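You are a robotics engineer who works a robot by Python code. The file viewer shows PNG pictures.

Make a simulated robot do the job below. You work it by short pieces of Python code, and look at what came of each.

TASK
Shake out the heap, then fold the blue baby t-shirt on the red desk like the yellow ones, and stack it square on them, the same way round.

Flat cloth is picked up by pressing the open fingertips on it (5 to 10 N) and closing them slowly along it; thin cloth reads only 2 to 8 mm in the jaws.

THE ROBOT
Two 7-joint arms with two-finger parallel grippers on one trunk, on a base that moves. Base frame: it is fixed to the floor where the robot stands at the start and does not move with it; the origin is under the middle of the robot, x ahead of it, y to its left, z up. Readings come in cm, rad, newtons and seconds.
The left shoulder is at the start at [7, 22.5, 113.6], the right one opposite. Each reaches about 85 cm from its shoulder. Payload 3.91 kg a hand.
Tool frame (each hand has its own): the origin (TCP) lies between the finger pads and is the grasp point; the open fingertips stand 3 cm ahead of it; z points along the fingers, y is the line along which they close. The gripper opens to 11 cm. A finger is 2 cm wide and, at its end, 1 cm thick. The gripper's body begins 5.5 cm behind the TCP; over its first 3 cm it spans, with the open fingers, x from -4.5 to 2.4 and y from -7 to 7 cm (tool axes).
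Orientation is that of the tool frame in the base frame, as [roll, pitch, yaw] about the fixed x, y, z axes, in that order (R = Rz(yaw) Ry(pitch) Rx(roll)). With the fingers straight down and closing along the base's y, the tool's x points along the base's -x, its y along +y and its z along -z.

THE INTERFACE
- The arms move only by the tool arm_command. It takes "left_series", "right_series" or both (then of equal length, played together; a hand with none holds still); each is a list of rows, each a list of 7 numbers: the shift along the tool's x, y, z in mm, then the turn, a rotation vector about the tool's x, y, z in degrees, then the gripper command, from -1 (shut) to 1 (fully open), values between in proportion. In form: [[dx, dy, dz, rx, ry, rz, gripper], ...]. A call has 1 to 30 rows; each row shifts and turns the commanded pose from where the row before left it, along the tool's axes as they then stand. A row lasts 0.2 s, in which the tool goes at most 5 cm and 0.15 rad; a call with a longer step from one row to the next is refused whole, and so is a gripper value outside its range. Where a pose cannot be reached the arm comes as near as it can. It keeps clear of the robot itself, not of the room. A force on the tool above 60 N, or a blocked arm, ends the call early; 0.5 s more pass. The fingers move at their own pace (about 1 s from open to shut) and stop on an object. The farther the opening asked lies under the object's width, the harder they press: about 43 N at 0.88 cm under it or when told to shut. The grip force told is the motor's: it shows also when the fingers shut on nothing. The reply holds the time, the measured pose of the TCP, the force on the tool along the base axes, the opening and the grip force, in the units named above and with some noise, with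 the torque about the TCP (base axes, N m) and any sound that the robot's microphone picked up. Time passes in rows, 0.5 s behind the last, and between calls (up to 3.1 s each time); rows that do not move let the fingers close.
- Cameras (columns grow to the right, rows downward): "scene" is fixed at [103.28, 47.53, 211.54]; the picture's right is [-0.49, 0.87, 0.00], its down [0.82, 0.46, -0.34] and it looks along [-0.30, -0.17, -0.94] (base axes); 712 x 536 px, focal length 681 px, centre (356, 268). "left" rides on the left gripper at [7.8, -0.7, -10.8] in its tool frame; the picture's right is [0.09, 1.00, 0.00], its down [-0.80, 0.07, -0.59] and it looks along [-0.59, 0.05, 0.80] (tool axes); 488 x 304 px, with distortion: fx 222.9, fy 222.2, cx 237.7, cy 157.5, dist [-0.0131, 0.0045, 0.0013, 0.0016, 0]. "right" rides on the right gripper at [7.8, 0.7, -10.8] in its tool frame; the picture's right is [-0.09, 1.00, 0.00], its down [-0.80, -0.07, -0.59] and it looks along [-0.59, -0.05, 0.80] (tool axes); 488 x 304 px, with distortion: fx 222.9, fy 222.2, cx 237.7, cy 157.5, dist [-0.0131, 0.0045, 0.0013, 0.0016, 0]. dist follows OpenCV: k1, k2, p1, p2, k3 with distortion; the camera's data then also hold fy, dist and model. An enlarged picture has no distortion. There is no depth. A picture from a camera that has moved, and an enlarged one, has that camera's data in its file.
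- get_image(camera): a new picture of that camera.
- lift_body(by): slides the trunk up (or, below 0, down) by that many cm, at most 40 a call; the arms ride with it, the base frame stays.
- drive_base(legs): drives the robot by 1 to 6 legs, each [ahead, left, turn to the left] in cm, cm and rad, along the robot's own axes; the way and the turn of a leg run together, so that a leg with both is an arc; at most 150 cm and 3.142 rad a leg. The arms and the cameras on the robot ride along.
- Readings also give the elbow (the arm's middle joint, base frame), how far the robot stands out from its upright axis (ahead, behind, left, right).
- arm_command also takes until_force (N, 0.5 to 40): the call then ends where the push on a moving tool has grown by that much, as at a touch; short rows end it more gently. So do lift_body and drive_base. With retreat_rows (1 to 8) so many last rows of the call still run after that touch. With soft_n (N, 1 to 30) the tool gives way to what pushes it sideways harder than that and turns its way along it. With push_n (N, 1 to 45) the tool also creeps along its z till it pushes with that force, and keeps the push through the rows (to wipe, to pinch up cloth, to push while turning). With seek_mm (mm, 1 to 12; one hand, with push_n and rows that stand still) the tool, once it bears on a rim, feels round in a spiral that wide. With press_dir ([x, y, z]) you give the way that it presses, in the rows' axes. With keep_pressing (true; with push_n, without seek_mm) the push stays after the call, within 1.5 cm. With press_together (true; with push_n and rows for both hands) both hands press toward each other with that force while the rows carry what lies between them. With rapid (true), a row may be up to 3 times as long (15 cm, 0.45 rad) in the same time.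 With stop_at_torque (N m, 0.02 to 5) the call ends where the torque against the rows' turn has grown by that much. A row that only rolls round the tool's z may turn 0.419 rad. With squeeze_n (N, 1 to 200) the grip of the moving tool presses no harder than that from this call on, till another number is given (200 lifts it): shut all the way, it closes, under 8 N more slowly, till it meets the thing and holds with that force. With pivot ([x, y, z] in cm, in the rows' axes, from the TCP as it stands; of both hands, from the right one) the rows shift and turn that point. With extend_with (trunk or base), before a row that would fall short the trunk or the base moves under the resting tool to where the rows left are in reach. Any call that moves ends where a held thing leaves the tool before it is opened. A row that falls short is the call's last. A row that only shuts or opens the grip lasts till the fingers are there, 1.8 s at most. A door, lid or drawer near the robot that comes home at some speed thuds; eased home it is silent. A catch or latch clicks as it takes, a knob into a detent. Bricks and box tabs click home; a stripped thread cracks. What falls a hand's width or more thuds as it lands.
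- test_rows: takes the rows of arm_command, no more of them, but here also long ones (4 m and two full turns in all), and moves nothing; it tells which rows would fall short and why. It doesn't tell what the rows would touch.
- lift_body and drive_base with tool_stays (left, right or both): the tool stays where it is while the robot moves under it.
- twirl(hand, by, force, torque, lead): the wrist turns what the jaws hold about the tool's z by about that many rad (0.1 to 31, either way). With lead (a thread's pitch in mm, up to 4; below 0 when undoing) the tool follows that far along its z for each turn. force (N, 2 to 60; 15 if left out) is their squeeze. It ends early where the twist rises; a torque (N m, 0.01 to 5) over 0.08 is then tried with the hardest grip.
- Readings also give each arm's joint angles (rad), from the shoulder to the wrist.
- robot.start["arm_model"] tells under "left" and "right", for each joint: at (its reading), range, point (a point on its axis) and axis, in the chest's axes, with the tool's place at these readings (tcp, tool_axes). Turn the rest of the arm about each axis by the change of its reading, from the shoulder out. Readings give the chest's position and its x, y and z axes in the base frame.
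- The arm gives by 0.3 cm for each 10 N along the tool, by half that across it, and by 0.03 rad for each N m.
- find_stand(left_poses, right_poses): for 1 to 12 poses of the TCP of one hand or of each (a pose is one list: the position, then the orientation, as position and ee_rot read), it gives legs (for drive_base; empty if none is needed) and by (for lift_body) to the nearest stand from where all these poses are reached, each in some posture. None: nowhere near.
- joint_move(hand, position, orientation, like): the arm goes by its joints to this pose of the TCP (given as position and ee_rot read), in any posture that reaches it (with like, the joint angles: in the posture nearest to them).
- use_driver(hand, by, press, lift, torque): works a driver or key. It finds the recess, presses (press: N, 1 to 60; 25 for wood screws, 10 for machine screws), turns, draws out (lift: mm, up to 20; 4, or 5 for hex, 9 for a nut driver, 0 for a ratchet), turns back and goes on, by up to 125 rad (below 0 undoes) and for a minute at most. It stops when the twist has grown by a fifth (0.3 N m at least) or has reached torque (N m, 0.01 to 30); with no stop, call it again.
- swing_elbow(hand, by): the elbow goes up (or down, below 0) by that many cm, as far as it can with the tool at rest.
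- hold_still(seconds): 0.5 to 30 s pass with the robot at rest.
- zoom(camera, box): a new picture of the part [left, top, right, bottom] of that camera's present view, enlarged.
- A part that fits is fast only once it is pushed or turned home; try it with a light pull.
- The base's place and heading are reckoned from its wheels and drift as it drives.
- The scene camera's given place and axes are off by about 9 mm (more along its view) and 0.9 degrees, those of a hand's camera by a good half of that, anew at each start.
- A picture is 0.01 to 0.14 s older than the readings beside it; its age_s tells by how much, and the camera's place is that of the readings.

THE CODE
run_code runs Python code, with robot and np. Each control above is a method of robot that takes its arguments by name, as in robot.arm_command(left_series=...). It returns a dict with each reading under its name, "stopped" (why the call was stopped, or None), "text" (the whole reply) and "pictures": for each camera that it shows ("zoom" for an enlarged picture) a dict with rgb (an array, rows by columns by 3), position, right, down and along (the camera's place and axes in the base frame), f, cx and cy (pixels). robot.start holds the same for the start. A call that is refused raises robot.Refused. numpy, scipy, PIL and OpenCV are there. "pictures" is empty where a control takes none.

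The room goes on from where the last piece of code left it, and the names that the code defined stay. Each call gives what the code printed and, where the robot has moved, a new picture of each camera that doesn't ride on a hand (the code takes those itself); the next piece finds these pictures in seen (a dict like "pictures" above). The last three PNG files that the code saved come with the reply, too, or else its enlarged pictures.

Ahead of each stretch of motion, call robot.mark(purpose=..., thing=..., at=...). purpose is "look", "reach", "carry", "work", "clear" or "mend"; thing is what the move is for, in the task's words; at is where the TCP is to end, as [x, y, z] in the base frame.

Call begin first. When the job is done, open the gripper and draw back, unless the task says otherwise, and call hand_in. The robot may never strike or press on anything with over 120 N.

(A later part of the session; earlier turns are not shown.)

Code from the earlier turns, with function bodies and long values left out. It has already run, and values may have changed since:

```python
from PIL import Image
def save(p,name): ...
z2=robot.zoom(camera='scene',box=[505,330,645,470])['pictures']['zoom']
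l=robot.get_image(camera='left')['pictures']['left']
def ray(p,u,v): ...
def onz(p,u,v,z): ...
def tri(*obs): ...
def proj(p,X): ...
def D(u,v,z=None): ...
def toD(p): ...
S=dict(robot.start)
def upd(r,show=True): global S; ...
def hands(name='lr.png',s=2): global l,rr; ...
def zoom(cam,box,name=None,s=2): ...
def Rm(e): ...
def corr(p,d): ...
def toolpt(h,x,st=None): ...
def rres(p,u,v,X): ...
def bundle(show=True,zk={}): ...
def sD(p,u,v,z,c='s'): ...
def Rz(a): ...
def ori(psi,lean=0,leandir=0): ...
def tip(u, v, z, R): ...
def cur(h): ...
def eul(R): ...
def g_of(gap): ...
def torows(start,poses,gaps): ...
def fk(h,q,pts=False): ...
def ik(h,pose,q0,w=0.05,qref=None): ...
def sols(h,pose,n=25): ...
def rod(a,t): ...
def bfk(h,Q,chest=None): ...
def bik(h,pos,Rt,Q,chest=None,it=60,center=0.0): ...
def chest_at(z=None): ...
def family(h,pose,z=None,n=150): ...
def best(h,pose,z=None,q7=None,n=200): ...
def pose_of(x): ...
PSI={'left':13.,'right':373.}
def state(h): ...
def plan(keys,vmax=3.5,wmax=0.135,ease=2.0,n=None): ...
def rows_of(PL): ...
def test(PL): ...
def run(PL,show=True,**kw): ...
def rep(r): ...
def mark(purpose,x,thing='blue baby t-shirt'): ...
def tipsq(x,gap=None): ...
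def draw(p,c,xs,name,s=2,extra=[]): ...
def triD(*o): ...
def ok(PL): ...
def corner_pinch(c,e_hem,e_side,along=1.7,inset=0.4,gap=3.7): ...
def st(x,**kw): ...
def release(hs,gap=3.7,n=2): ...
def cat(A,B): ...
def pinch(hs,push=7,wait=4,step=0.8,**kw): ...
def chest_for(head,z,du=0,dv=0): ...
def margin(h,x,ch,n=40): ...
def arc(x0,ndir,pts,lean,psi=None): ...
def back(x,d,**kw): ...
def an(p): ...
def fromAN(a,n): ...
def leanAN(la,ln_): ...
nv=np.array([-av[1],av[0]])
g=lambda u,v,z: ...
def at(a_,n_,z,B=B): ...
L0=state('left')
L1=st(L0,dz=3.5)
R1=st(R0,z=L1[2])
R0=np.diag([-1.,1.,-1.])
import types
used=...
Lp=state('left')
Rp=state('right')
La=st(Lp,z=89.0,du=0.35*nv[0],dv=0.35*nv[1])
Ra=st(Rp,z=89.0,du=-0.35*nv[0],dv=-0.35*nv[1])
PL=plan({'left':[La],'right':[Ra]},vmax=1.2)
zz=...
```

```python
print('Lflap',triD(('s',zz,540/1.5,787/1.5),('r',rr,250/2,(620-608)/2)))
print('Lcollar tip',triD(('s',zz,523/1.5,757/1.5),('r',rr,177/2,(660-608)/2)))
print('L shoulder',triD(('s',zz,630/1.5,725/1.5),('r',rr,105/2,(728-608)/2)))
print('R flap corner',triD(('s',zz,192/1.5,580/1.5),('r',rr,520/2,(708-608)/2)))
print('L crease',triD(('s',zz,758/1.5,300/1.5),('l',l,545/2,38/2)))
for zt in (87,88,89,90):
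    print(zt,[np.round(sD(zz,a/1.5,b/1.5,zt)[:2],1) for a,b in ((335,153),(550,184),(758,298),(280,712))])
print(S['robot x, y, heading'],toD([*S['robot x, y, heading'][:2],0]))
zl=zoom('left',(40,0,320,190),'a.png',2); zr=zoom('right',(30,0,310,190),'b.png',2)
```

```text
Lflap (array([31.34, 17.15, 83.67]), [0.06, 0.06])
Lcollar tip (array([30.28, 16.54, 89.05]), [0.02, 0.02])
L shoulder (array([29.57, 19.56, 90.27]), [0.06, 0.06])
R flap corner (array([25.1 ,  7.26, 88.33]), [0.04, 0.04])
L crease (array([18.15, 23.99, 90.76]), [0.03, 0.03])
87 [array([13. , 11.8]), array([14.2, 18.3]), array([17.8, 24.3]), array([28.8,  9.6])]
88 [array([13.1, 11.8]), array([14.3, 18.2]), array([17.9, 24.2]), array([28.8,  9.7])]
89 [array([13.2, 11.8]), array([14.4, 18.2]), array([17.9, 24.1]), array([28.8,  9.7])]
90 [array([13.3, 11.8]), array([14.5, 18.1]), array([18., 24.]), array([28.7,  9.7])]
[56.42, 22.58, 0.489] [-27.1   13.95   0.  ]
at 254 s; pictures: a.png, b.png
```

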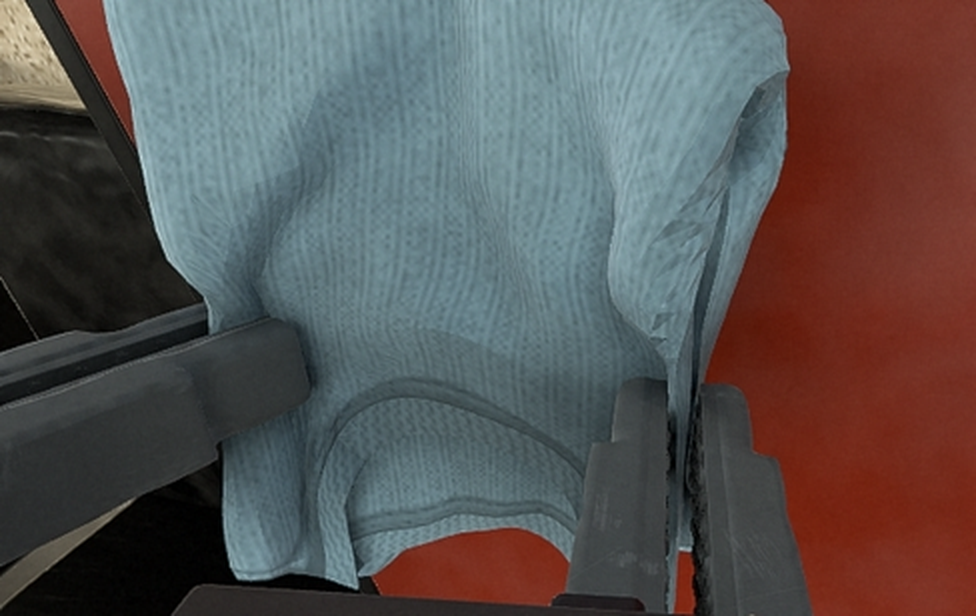

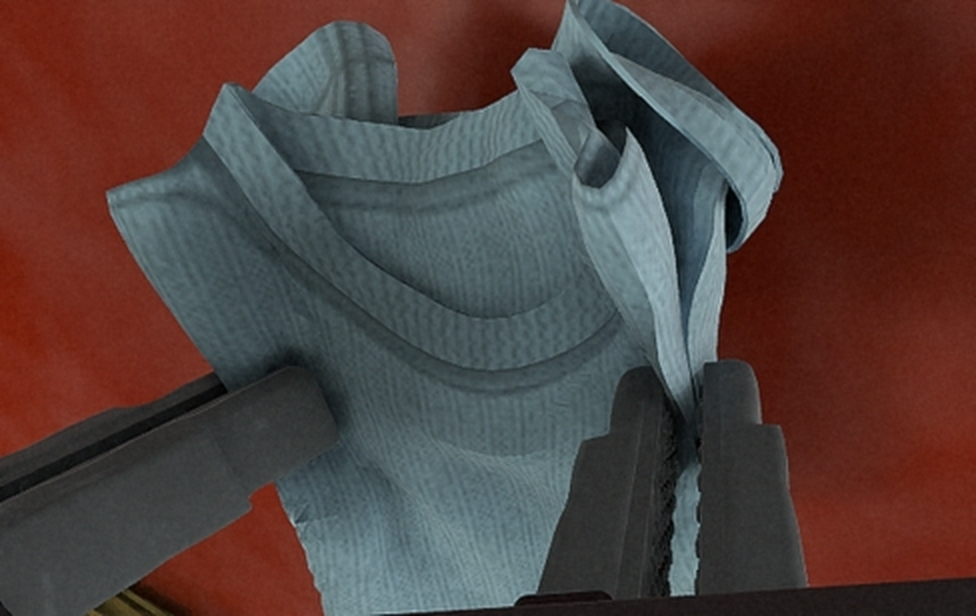

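```python
B0=np.array(S['robot x, y, heading'][:2]); H0=S['robot x, y, heading'][2]
Lp=state('left'); Rp=state('right'); mid0=(Lp[:2]+Rp[:2])/2
print('pinch line normal dir',np.degrees(np.arctan2(*(Lp[:2]-Rp[:2])[::-1]))-90, 'spacing',np.linalg.norm(Lp[:2]-Rp[:2]))
def moved(x,c0,c1,ang,z):
    M=Rz(np.radians(ang))[:2,:2]; x=np.array(x,float).copy()
    x[:2]=np.array(c1)+M@(x[:2]-c0); x[2]=z; x[3]+=ang; x[4:6]=M@x[4:6]; return x
for head in (38,43,48):
    ch=chest_for(head,129.7)
    print(head,[round(margin(h,moved(x,mid0,(10.1,56.4),51,zt),ch),2) for zt in (83.3,91.5) for h,x in (('left',Lp),('right',Rp))])
Image.fromarray(z2['rgb']).resize((int(z2['rgb'].shape[1]*1.5),int(z2['rgb'].shape[0]*1.5)),Image.LANCZOS).save('a.png')
zs=zoom('scene',(440,160,712,536),'b.png',2)
```

```text
pinch line normal dir -16.833810467242316 spacing 10.459634496457483
38 [0.54, 0.42, 0.46, 0.47]
43 [0.53, 0.55, 0.47, 0.53]
48 [0.5, 0.57, 0.45, 0.53]
at 254 s; pictures: a.png, b.png
```

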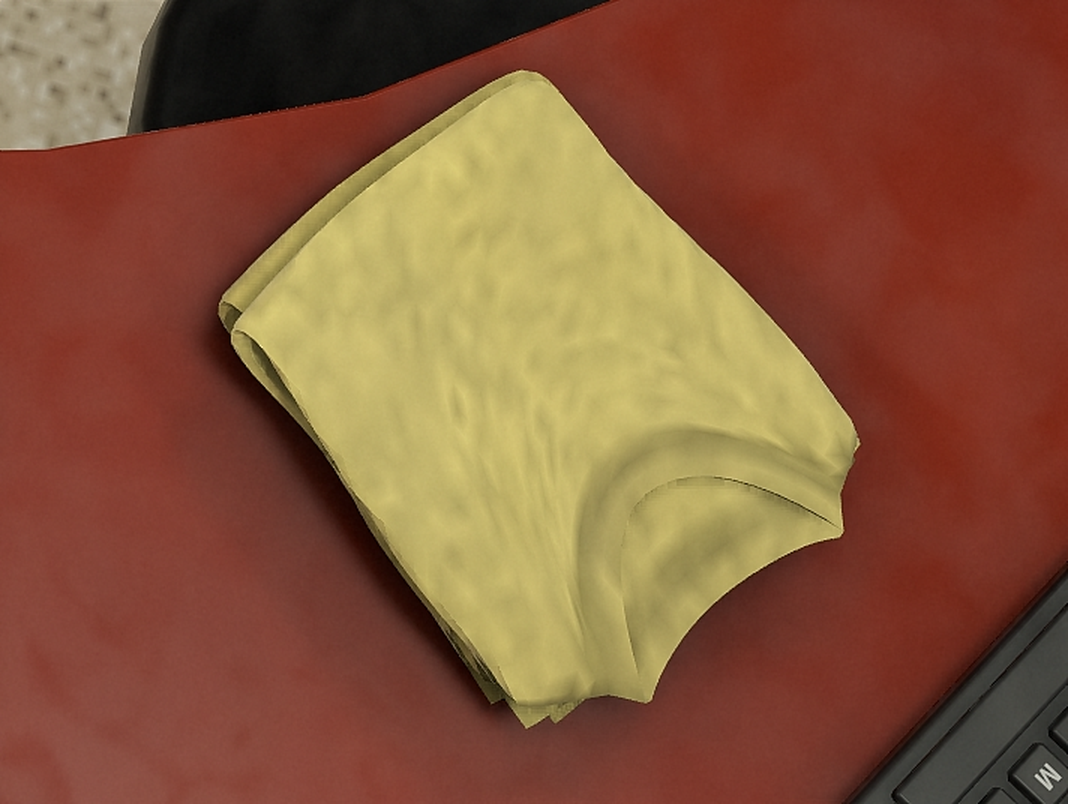

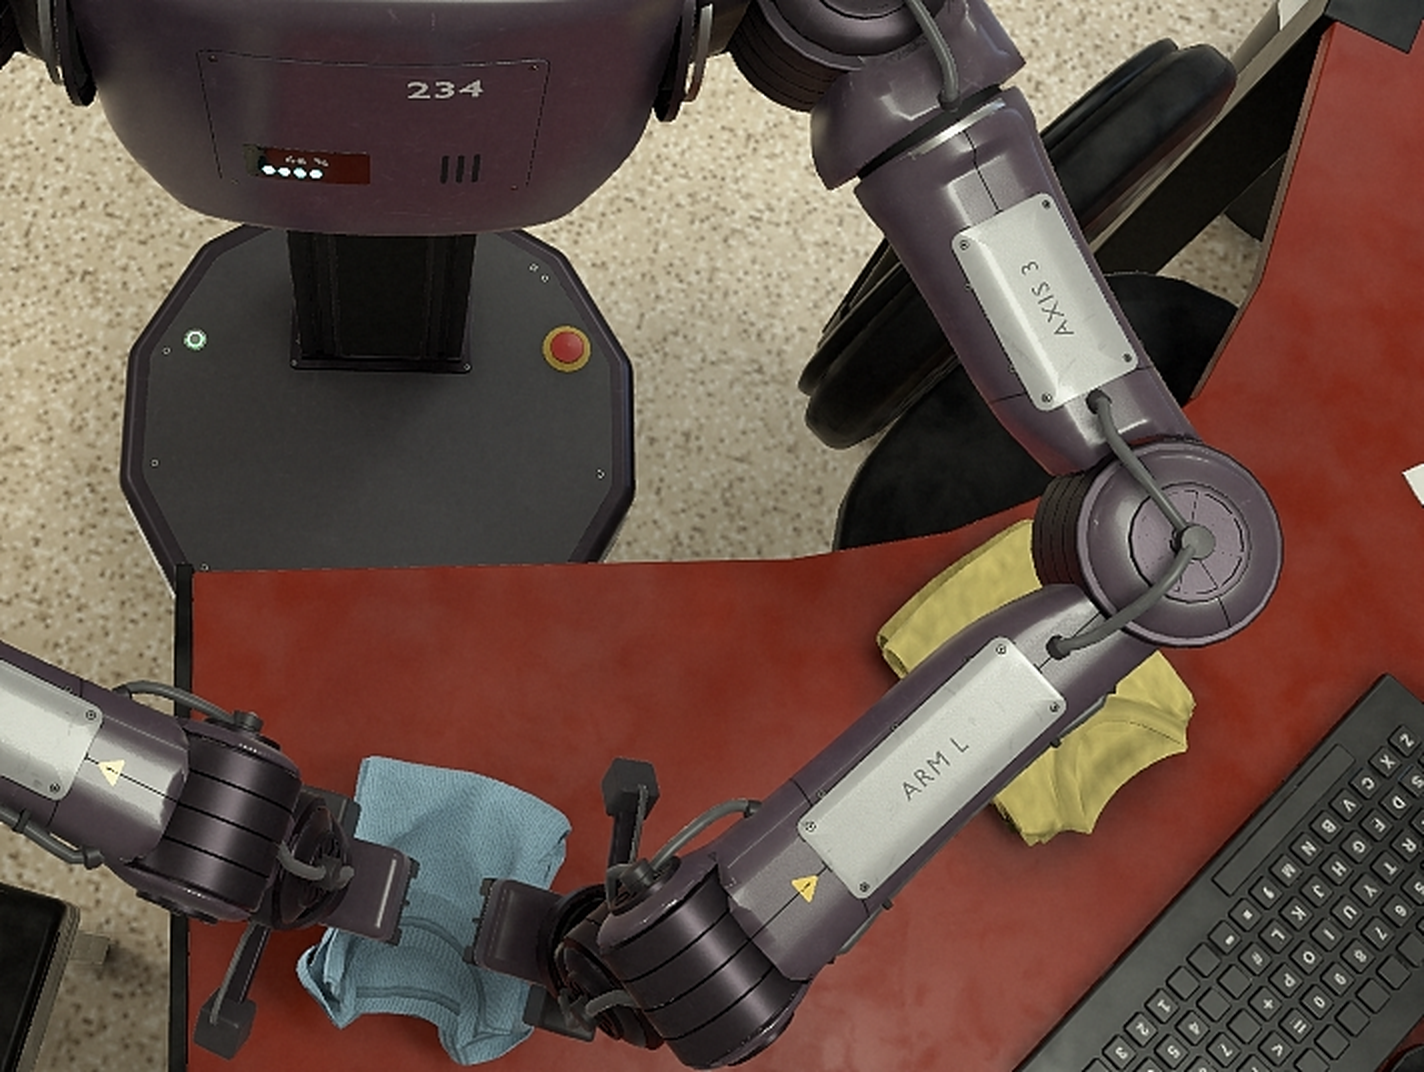

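```python
tgtL=moved(Lp,mid0,(10.1,56.4),50.5,91.5); mark('carry',tgtL)
r=robot.lift_body(by=2.5); upd(r,False); print(r['stopped'])
r=robot.drive_base(legs=[[0,0,float(np.radians(46))]]); PSI['left']+=46; PSI['right']+=46; upd(r,False); rep(r); hands()
print(S['robot x, y, heading'],toD([*S['robot x, y, heading'][:2],0]))
zz=zoom('scene',(480,310,680,470),'z.png',1.5)
```

```text
None
t 257.9 stopped: None chest z 129.79 
  left [  3.53  55.9   91.45 388.39  -6.23  11.52] gap 0.55 gf 30.4 F [-1.0, -0.1, -1.2] q [ 1.39  0.57 -1.6   1.47 -1.29  0.04  2.2 ]
  right [  8.76  46.82  91.49 208.53   6.17 -11.36] gap 0.55 gf 42.8 F [-1.0, -0.7, 0.1] q [ 1.61  0.37 -1.93  1.63 -0.99  0.03 -0.06]
[56.62, 22.34, 1.306] [-27.06  13.64   0.  ]
at 259 s; pictures: scene, lr.png, z.png
```

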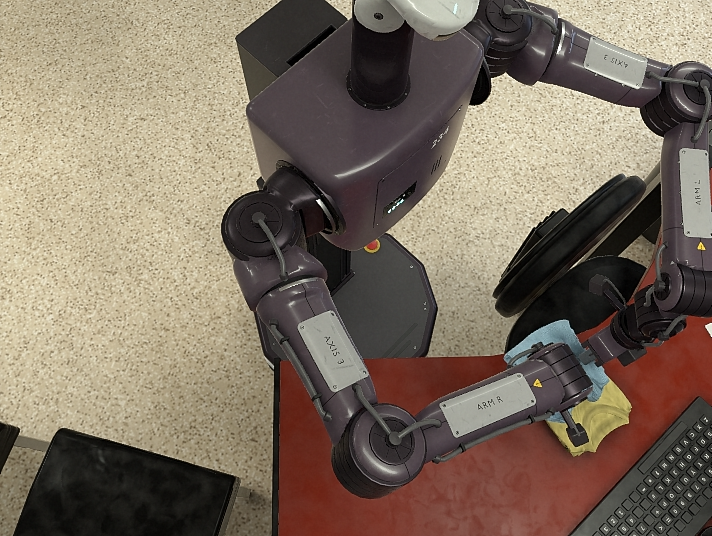

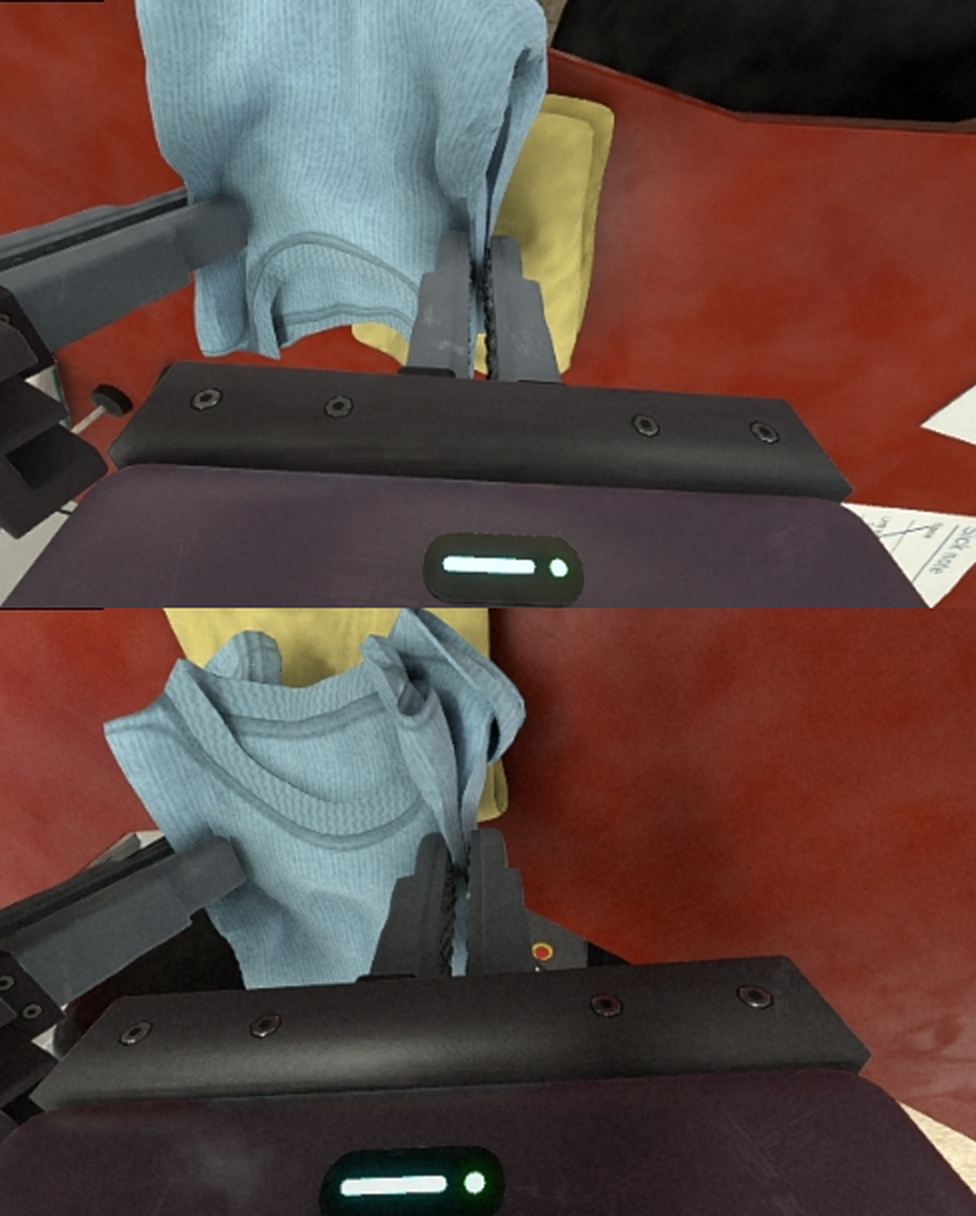

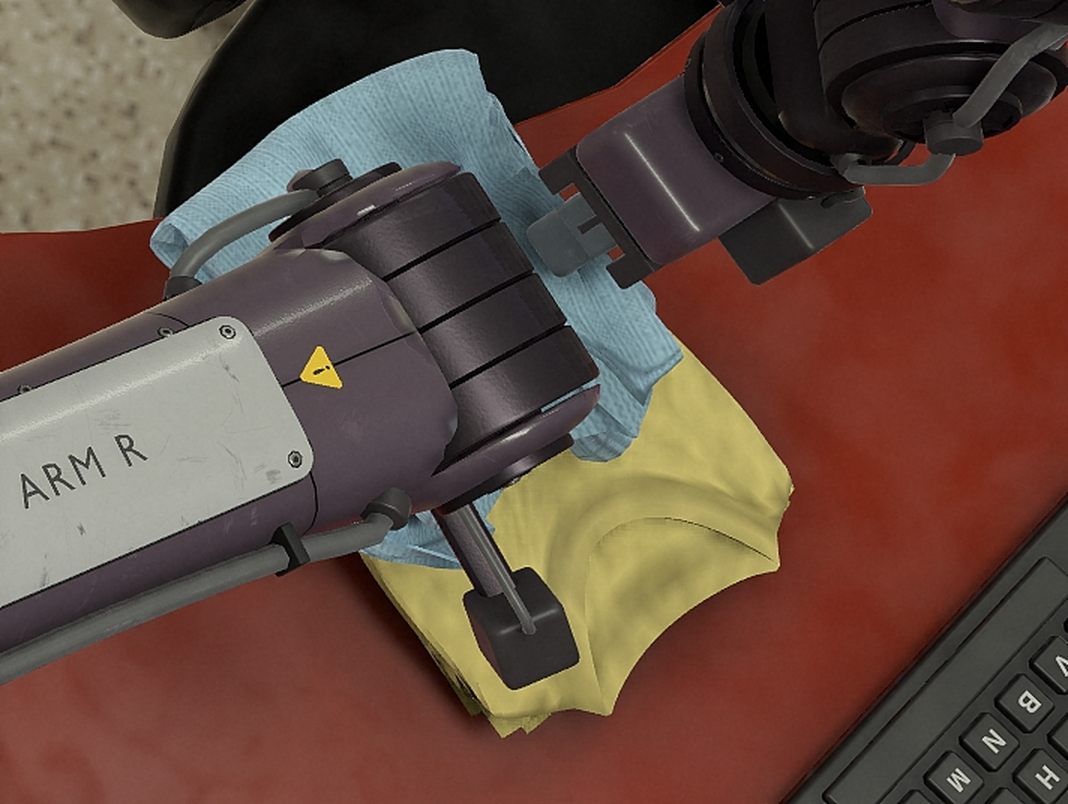

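```python
Y=[(7.0,46.3,82.6),(2.8,51.5,82.6),(-1.2,57.4,82.6),(5.1,62.1,82.6),(11.5,66.1,82.6),(14.4,65.1,82.6),(19.3,58.0,82.6),(19.1,53.7,82.6),(13.2,49.8,82.6),(7.0,46.3,82.6)]
zl=zoom('left',(140,10,400,210)); zr=zoom('right',(60,0,320,162))
draw(zl,'l',[state('left')],'a.png',2,extra=[Y]); draw(zr,'r',[state('right')],'b.png',2,extra=[Y]); draw(zz,'s',[state('left'),state('right')],'z.png',1.5,extra=[Y])
```

```text
at 260 s; pictures: a.png, b.png, z.png
```

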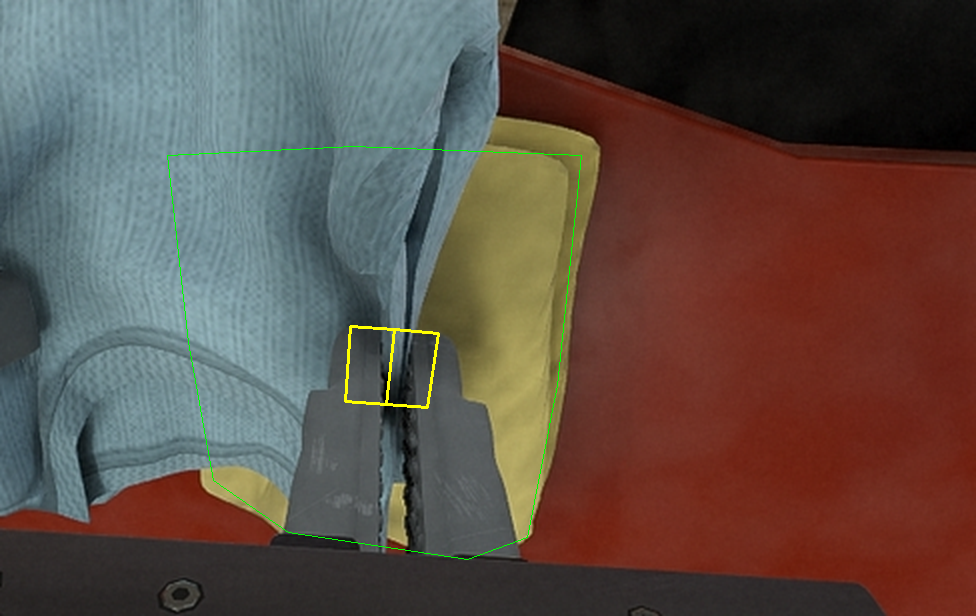

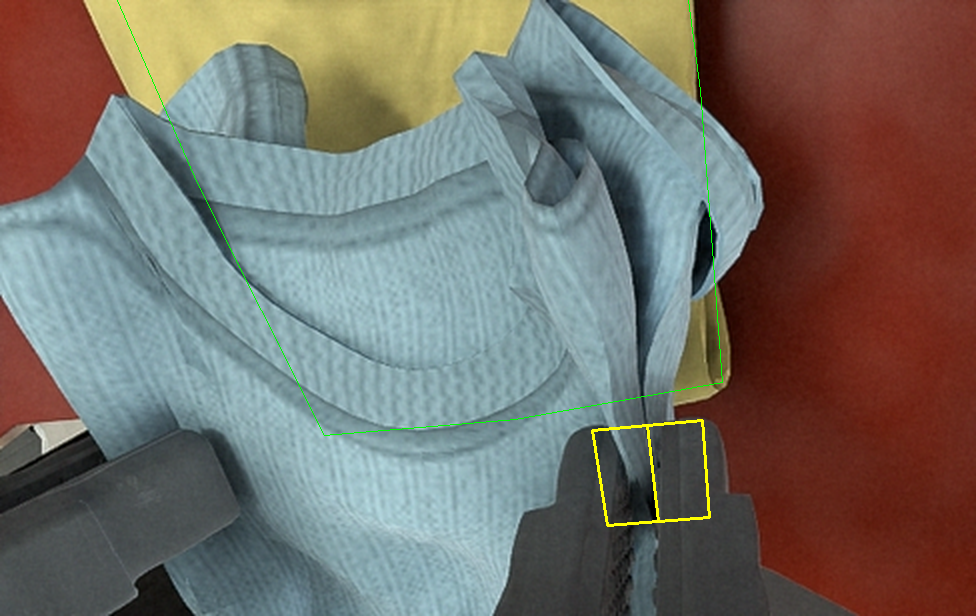

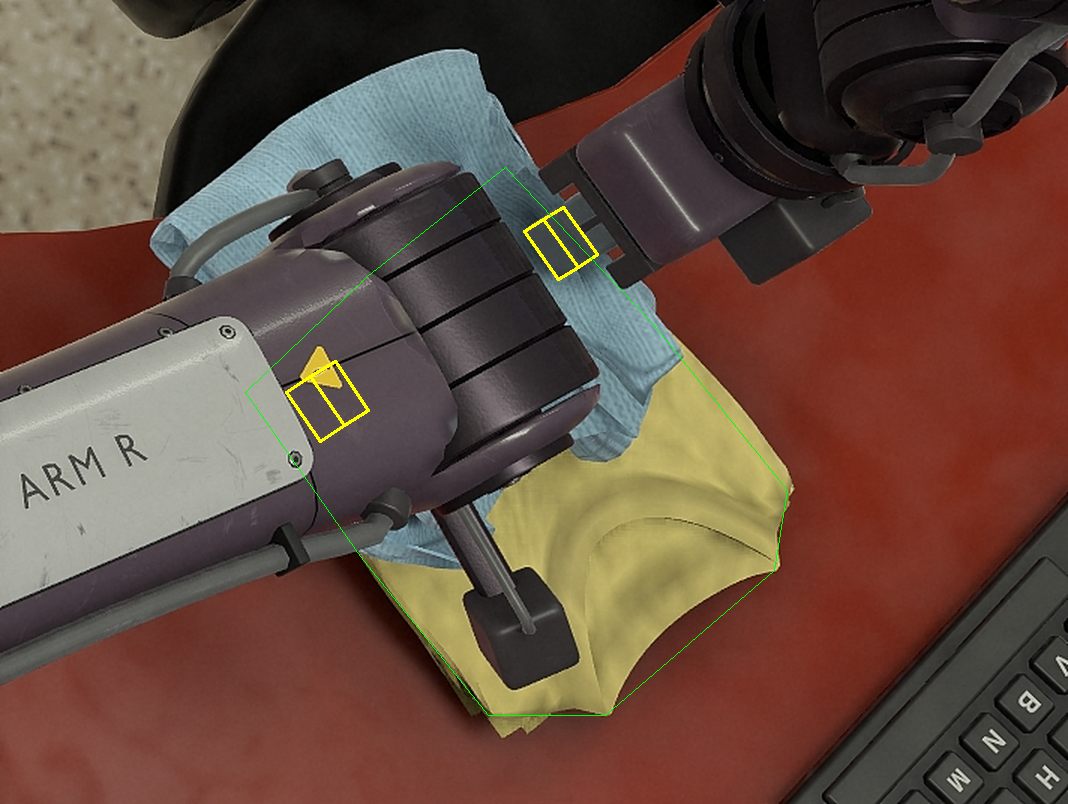

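```python
Lp=state('left'); Rp=state('right'); mid0=(Lp[:2]+Rp[:2])/2
cur_ang=np.degrees(np.arctan2(*(Lp[:2]-Rp[:2])[::-1]))-90; dang=35.2-cur_ang; print(cur_ang,dang)
ya=np.array([np.cos(np.radians(33.5)),np.sin(np.radians(33.5))]); yn=np.array([-ya[1],ya[0]]); YC=np.array([9.1,55.9])
M1=YC+0.8*ya+0.15*yn
keys={h:[moved(x,mid0,M1+0.3*ya-0.2*yn,dang*0.9,90.8),moved(x,mid0,M1+1.3*ya,dang,88.8),moved(x,mid0,M1+0.8*ya,dang,86.6)] for h,x in (('left',Lp),('right',Rp))}
FIN={h:moved(x,mid0,M1,dang,84.0) for h,x in (('left',Lp),('right',Rp))}
PL=plan(keys,vmax=1.3)
if ok(PL):
    mark('carry',FIN['left']); r=run(PL); hands()
    zz=zoom('scene',(480,310,680,470)); draw(zz,'s',[state('left'),state('right')],'z.png',1.5,extra=[Y])
```

```text
29.939958051040378 5.260041948959625
11 rows: every row is in reach
t 262.9 stopped: None chest z 129.74 
  left [  7.3   61.26  86.58 393.68  -7.1   10.87] gap 0.55 gf 30.2 F [-1.2, 1.2, -1.7] q [ 1.37  0.41 -1.71  1.07 -1.18  0.13  2.08]
  right [ 13.33  52.64  86.6  213.62   6.85 -11.03] gap 0.55 gf 42.7 F [-0.6, -0.2, -0.7] q [ 1.51  0.17 -2.    1.18 -0.92  0.18 -0.34]
at 263 s; pictures: scene, lr.png, z.png
```

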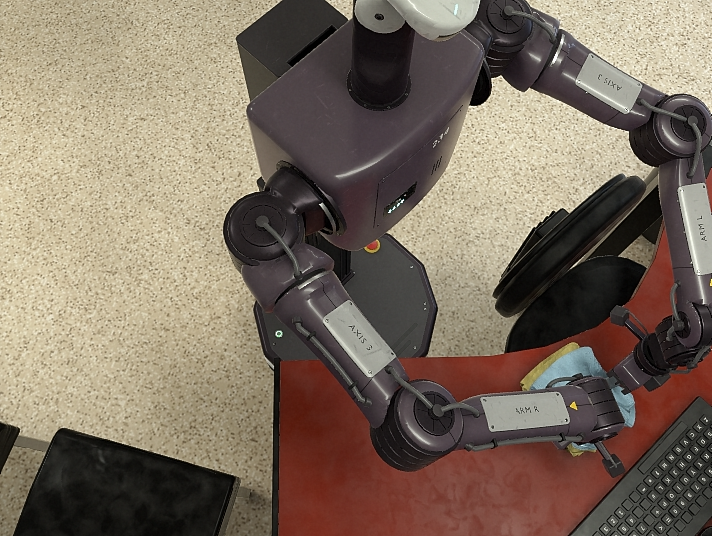

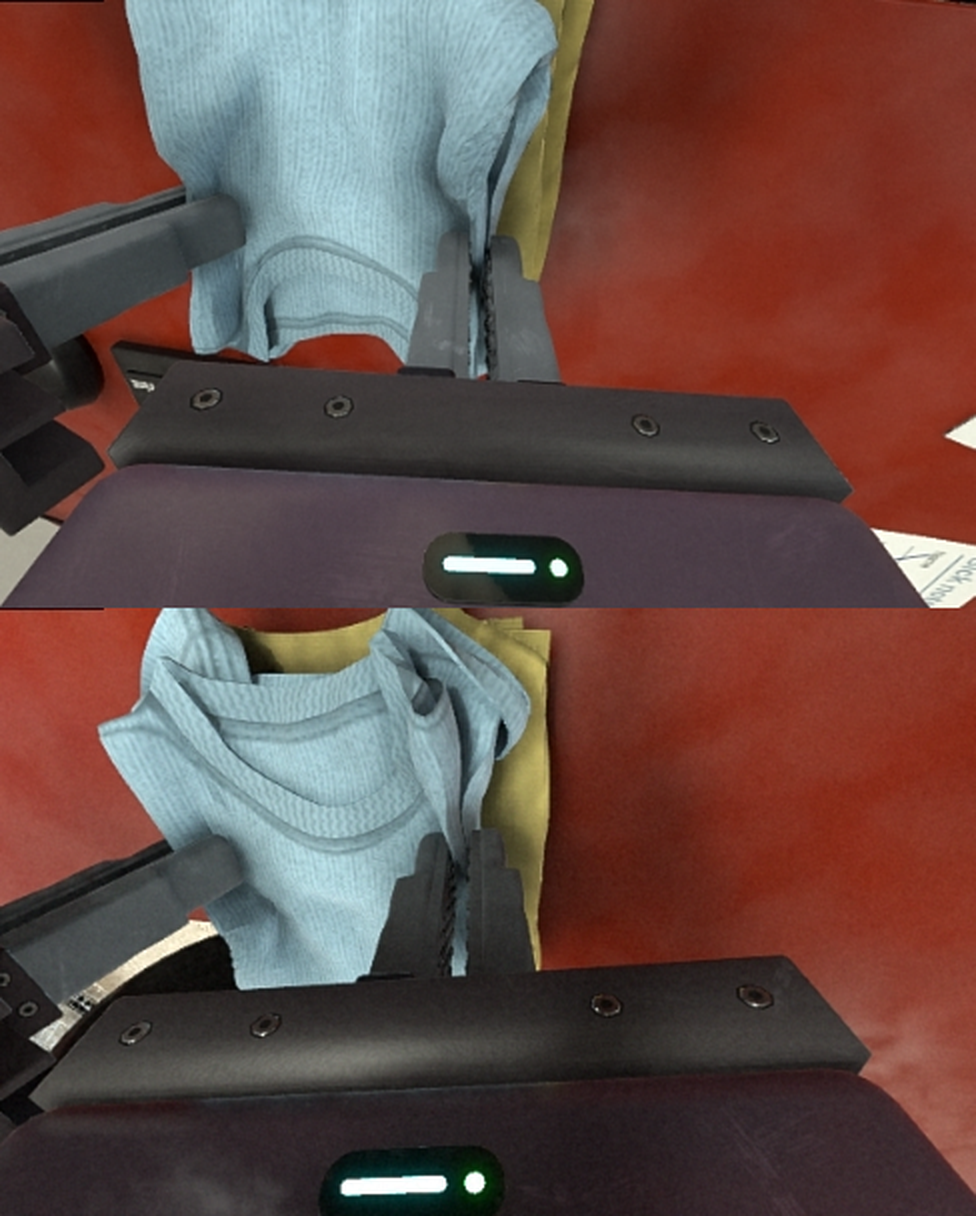

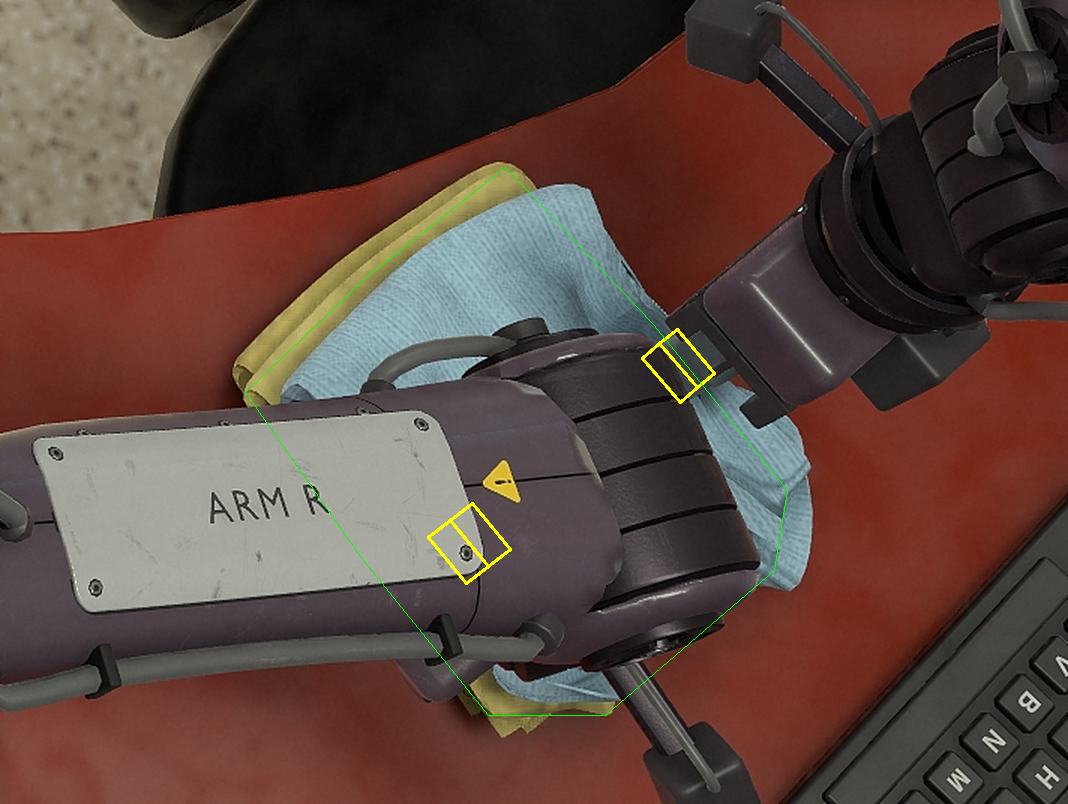

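```python
def yf(p): d=np.array(p[:2])-YC; return np.round([d@ya,d@yn,*p[2:3]],2)
print('yellow',[tuple(yf(p)[:2]) for p in Y])
X,e=triD(('s',zz,592/1.5,195/1.5),('l',l,556/2,40/2)); print('L crease',yf(X),e)
X,e=triD(('s',zz,810/1.5,468/1.5),('r',rr,98/2,(730-608)/2)); print('L shoulder',yf(X),e)
X,e=triD(('s',zz,495/1.5,685/1.5),('r',rr,528/2,(708-608)/2)); print('R flap corner',yf(X),e)
for zt in (85,86,87):
    print(zt,'R crease',yf(sD(zz,283/1.5,392/1.5,zt)),'mid',yf(sD(zz,420/1.5,250/1.5,zt)),'Lc tip',yf(sD(rr,160/2,(657-608)/2,zt,'r')),'Rc tip',yf(sD(rr,375/2,(637-608)/2,zt,'r')))
print('L flap',yf(sD(zz,795/1.5,588/1.5,83)),yf(sD(zz,800/1.5,425/1.5,84.5)))
print('y R edge rr',yf(sD(rr,549/2,(800-608)/2,82.5,'r')),yf(sD(rr,549/2,(660-608)/2,82.5,'r')),yf(sD(rr,541/2,(960-608)/2,82.5,'r')),'y L edge',yf(sD(l,550/2,150/2,82.5,'l')),yf(sD(l,567/2,150/2,81.2,'l')))
print(yf(state('left')),yf(state('right')))
```

```text
yellow [(np.float64(-7.05), np.float64(-6.85)), (np.float64(-7.68), np.float64(-0.19)), (np.float64(-7.76), np.float64(6.94)), (np.float64(0.09), np.float64(7.38)), (np.float64(7.63), np.float64(7.18)), (np.float64(9.5), np.float64(4.75)), (np.float64(9.66), np.float64(-3.88)), (np.float64(7.12), np.float64(-7.35)), (np.float64(0.05), np.float64(-7.35)), (np.float64(-7.05), np.float64(-6.85))]
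L crease [-5.29  6.97 87.14] [0.18, 0.18]
L shoulder [ 6.8   6.13 88.1 ] [0.04, 0.04]
R flap corner [ 6.18 -7.15 85.07] [0.02, 0.02]
85 R crease [-6.27 -6.43 85.  ] mid [-7.28  1.23 85.  ] Lc tip [ 8.43  5.64 85.  ] Rc tip [ 8.37 -2.51 85.  ]
86 R crease [-6.29 -6.74 86.  ] mid [-7.29  0.86 86.  ] Lc tip [ 8.46  4.64 86.  ] Rc tip [ 8.4  -2.96 86.  ]
87 R crease [-6.32 -7.05 87.  ] mid [-7.31  0.49 87.  ] Lc tip [ 8.49  3.64 87.  ] Rc tip [ 8.43 -3.41 87.  ]
L flap [10.38  4.78 83.  ] [ 5.94  8.46 84.5 ]
y R edge rr [ 2.28 -7.55 82.5 ] [ 7.16 -7.5  82.5 ] [-6.15 -7.22 82.5 ] y L edge [-1.54  7.17 82.5 ] [-1.3  7.8 81.2]
[ 1.46  5.46 86.58] [ 1.73 -5.05 86.6 ]
at 263 s; pictures: none, as the robot has not moved
```

```python
Lp=state('left'); Rp=state('right'); mid0=(Lp[:2]+Rp[:2])/2
M1=YC+0.8*ya+0.0*yn
keys={h:[moved(x,mid0,M1+0.1*ya,0.3,85.4),moved(x,mid0,M1,0.4,84.0)] for h,x in (('left',Lp),('right',Rp))}
PL=plan(keys,vmax=0.7)
if ok(PL):
    mark('carry',keys['left'][-1]); r=run(PL); hands()
    zz=zoom('scene',(480,310,680,470)); draw(zz,'s',[],'z.png',1.5,extra=[Y])
```

```text
7 rows: every row is in reach
t 264.6 stopped: None chest z 129.79 
  left [  6.74  60.57  84.67 394.11  -7.5   10.87] gap 0.55 gf 30.6 F [-3.4, 0.7, 10.6] q [ 1.32  0.41 -1.71  1.06 -1.14  0.12  2.08]
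  right [ 12.85  52.08  84.73 214.25   7.26 -11.39] gap 0.55 gf 43.1 F [1.6, -0.5, 14.8] q [ 1.47  0.17 -2.02  1.16 -0.88  0.17 -0.36]
at 265 s; pictures: scene, lr.png, z.png
```

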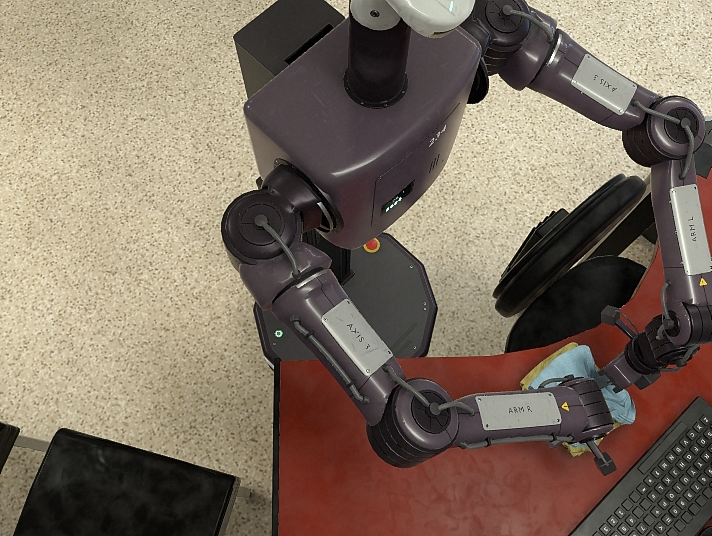

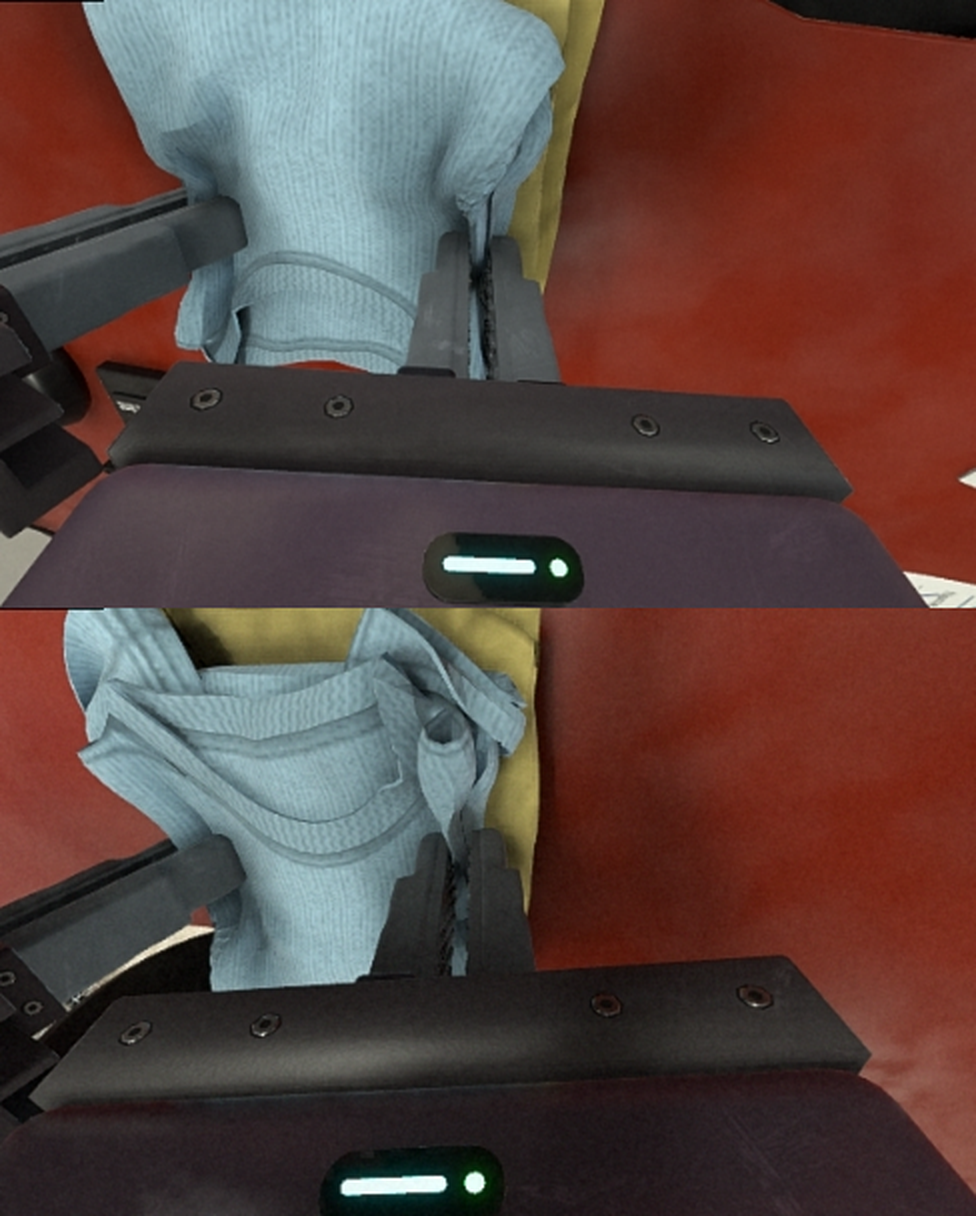

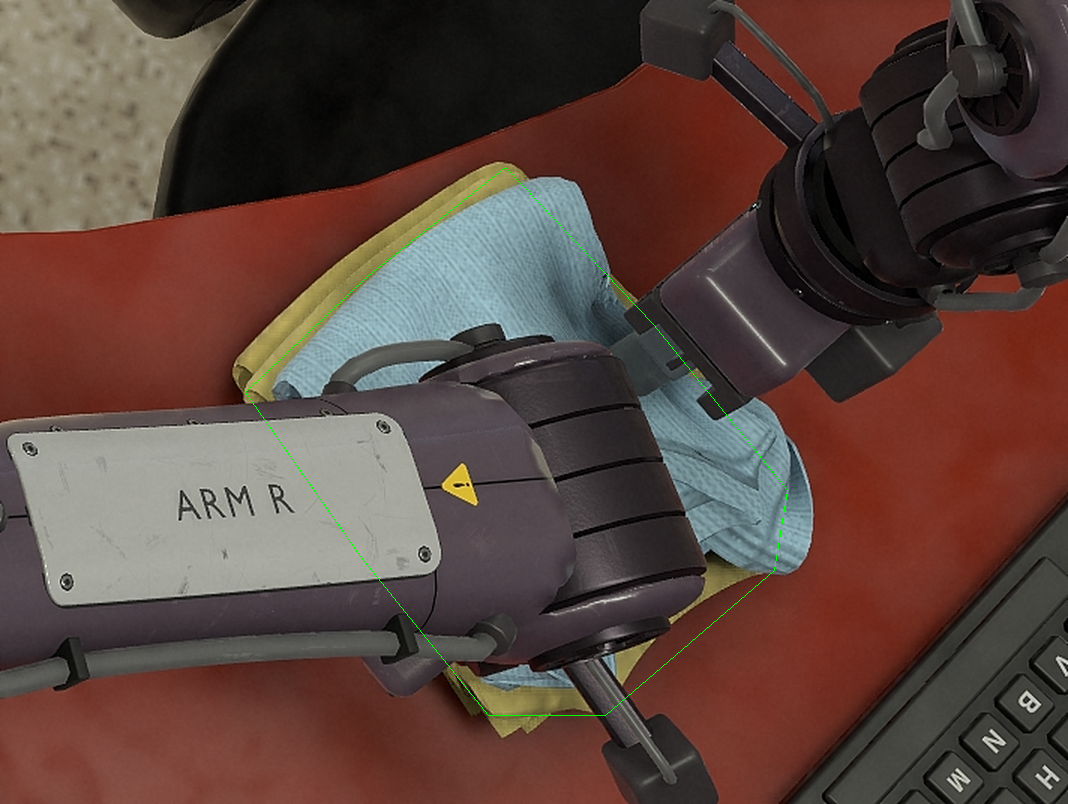

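```python
Lp=state('left'); Rp=state('right')
def sy(x,da=0,dn=0,**kw):
    d=da*ya+dn*yn; return st(x,du=d[0],dv=d[1],**kw)
keys={h:[sy(x,dz=0.9,gap=0.7),sy(x,dn=s*0.25,dz=1.05,gap=1.8),sy(x,dn=s*0.7,dz=1.2,gap=2.6),sy(x,dn=s*1.2,dz=1.3,gap=3.2)] for h,x,s in (('left',Lp,1),('right',Rp,-1))}
PL={h:np.array([st(k_[0],dz=-0.45,gap=0.)]+k_) for h,k_ in keys.items()}
if ok(PL):
    mark('clear',keys['left'][-1]); r=run(PL); hands()
    zz=zoom('scene',(480,310,680,470)); draw(zz,'s',[],'z.png',1.5,extra=[Y])
print(yf(state('left')),yf(state('right')))
```

```text
5 rows: every row is in reach
t 269.6 stopped: None chest z 129.76 
  left [  6.1   61.66  85.38 394.01  -7.39  10.95] gap 3.23 gf 0.0 F [-1.9, 0.2, -1.4] q [ 1.36  0.44 -1.74  1.1  -1.14  0.14  2.08]
  right [ 13.4   51.13  85.34 214.19   7.29 -10.53] gap 3.17 gf 0.1 F [-1.0, 0.0, -1.2] q [ 1.49  0.21 -2.01  1.21 -0.9   0.16 -0.35]
[ 0.68  6.46 85.38] [ 0.95 -6.35 85.34]
at 270 s; pictures: scene, lr.png, z.png
```

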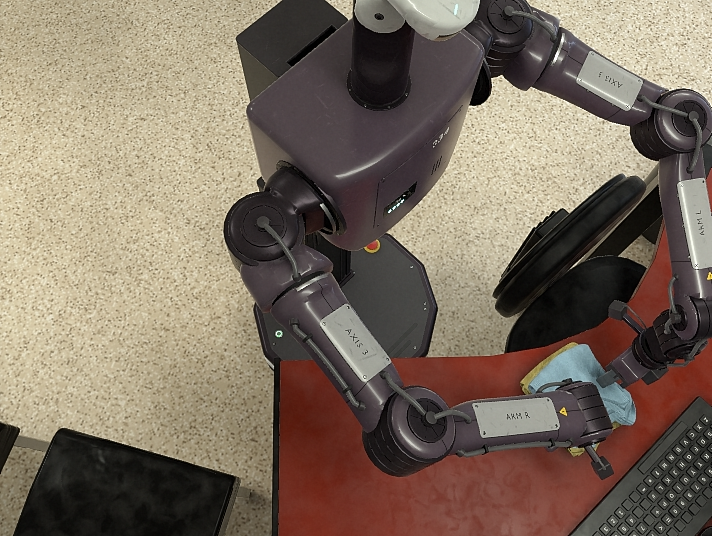

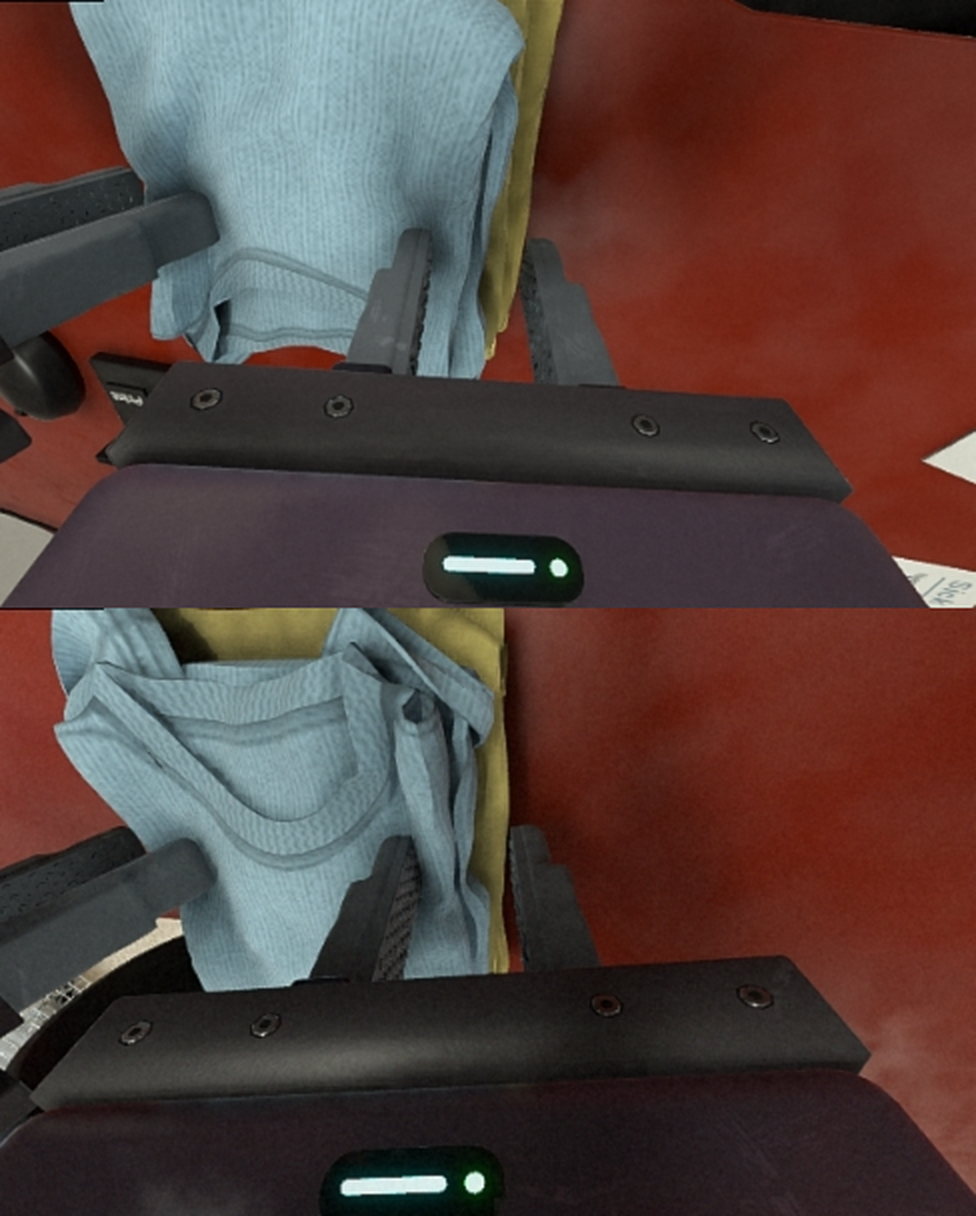

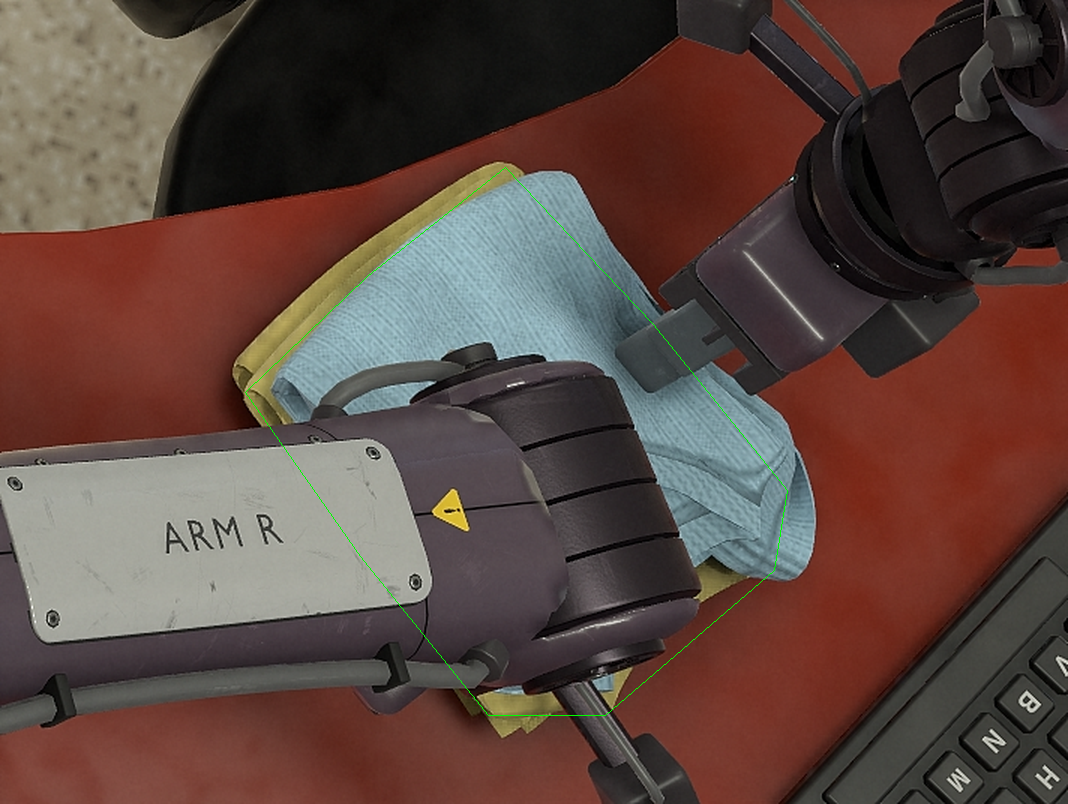

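```python
Rp=state('right')
ks=[sy(Rp,da=0.7,dn=-1.2,dz=0.1),sy(Rp,da=1.6,dn=-2.6,dz=0.25),sy(Rp,da=2.0,dn=-3.6,dz=1.2),sy(Rp,da=2.2,dn=-3.8,dz=3.2)]
PL=plan({'right':ks},vmax=0.9)
if ok(PL):
    mark('work',ks[-1]); r=run(PL); hands()
    zz=zoom('scene',(480,310,680,470)); draw(zz,'s',[],'z.png',1.5,extra=[Y])
```

```text
10 rows: every row is in reach
t 271.8 stopped: None chest z 129.81 
  left [  6.11  61.63  85.33 394.01  -7.39  10.95] gap 3.23 gf 0.0 F [-2.0, 0.3, -1.5] q [ 1.36  0.44 -1.74  1.1  -1.14  0.14  2.08]
  right [ 17.39  49.17  88.57 214.2    7.2  -10.6 ] gap 3.17 gf 0.1 F [-1.0, -1.0, -1.4] q [ 1.58  0.31 -2.03  1.27 -0.93  0.22 -0.39]
at 272 s; pictures: scene, lr.png, z.png
```

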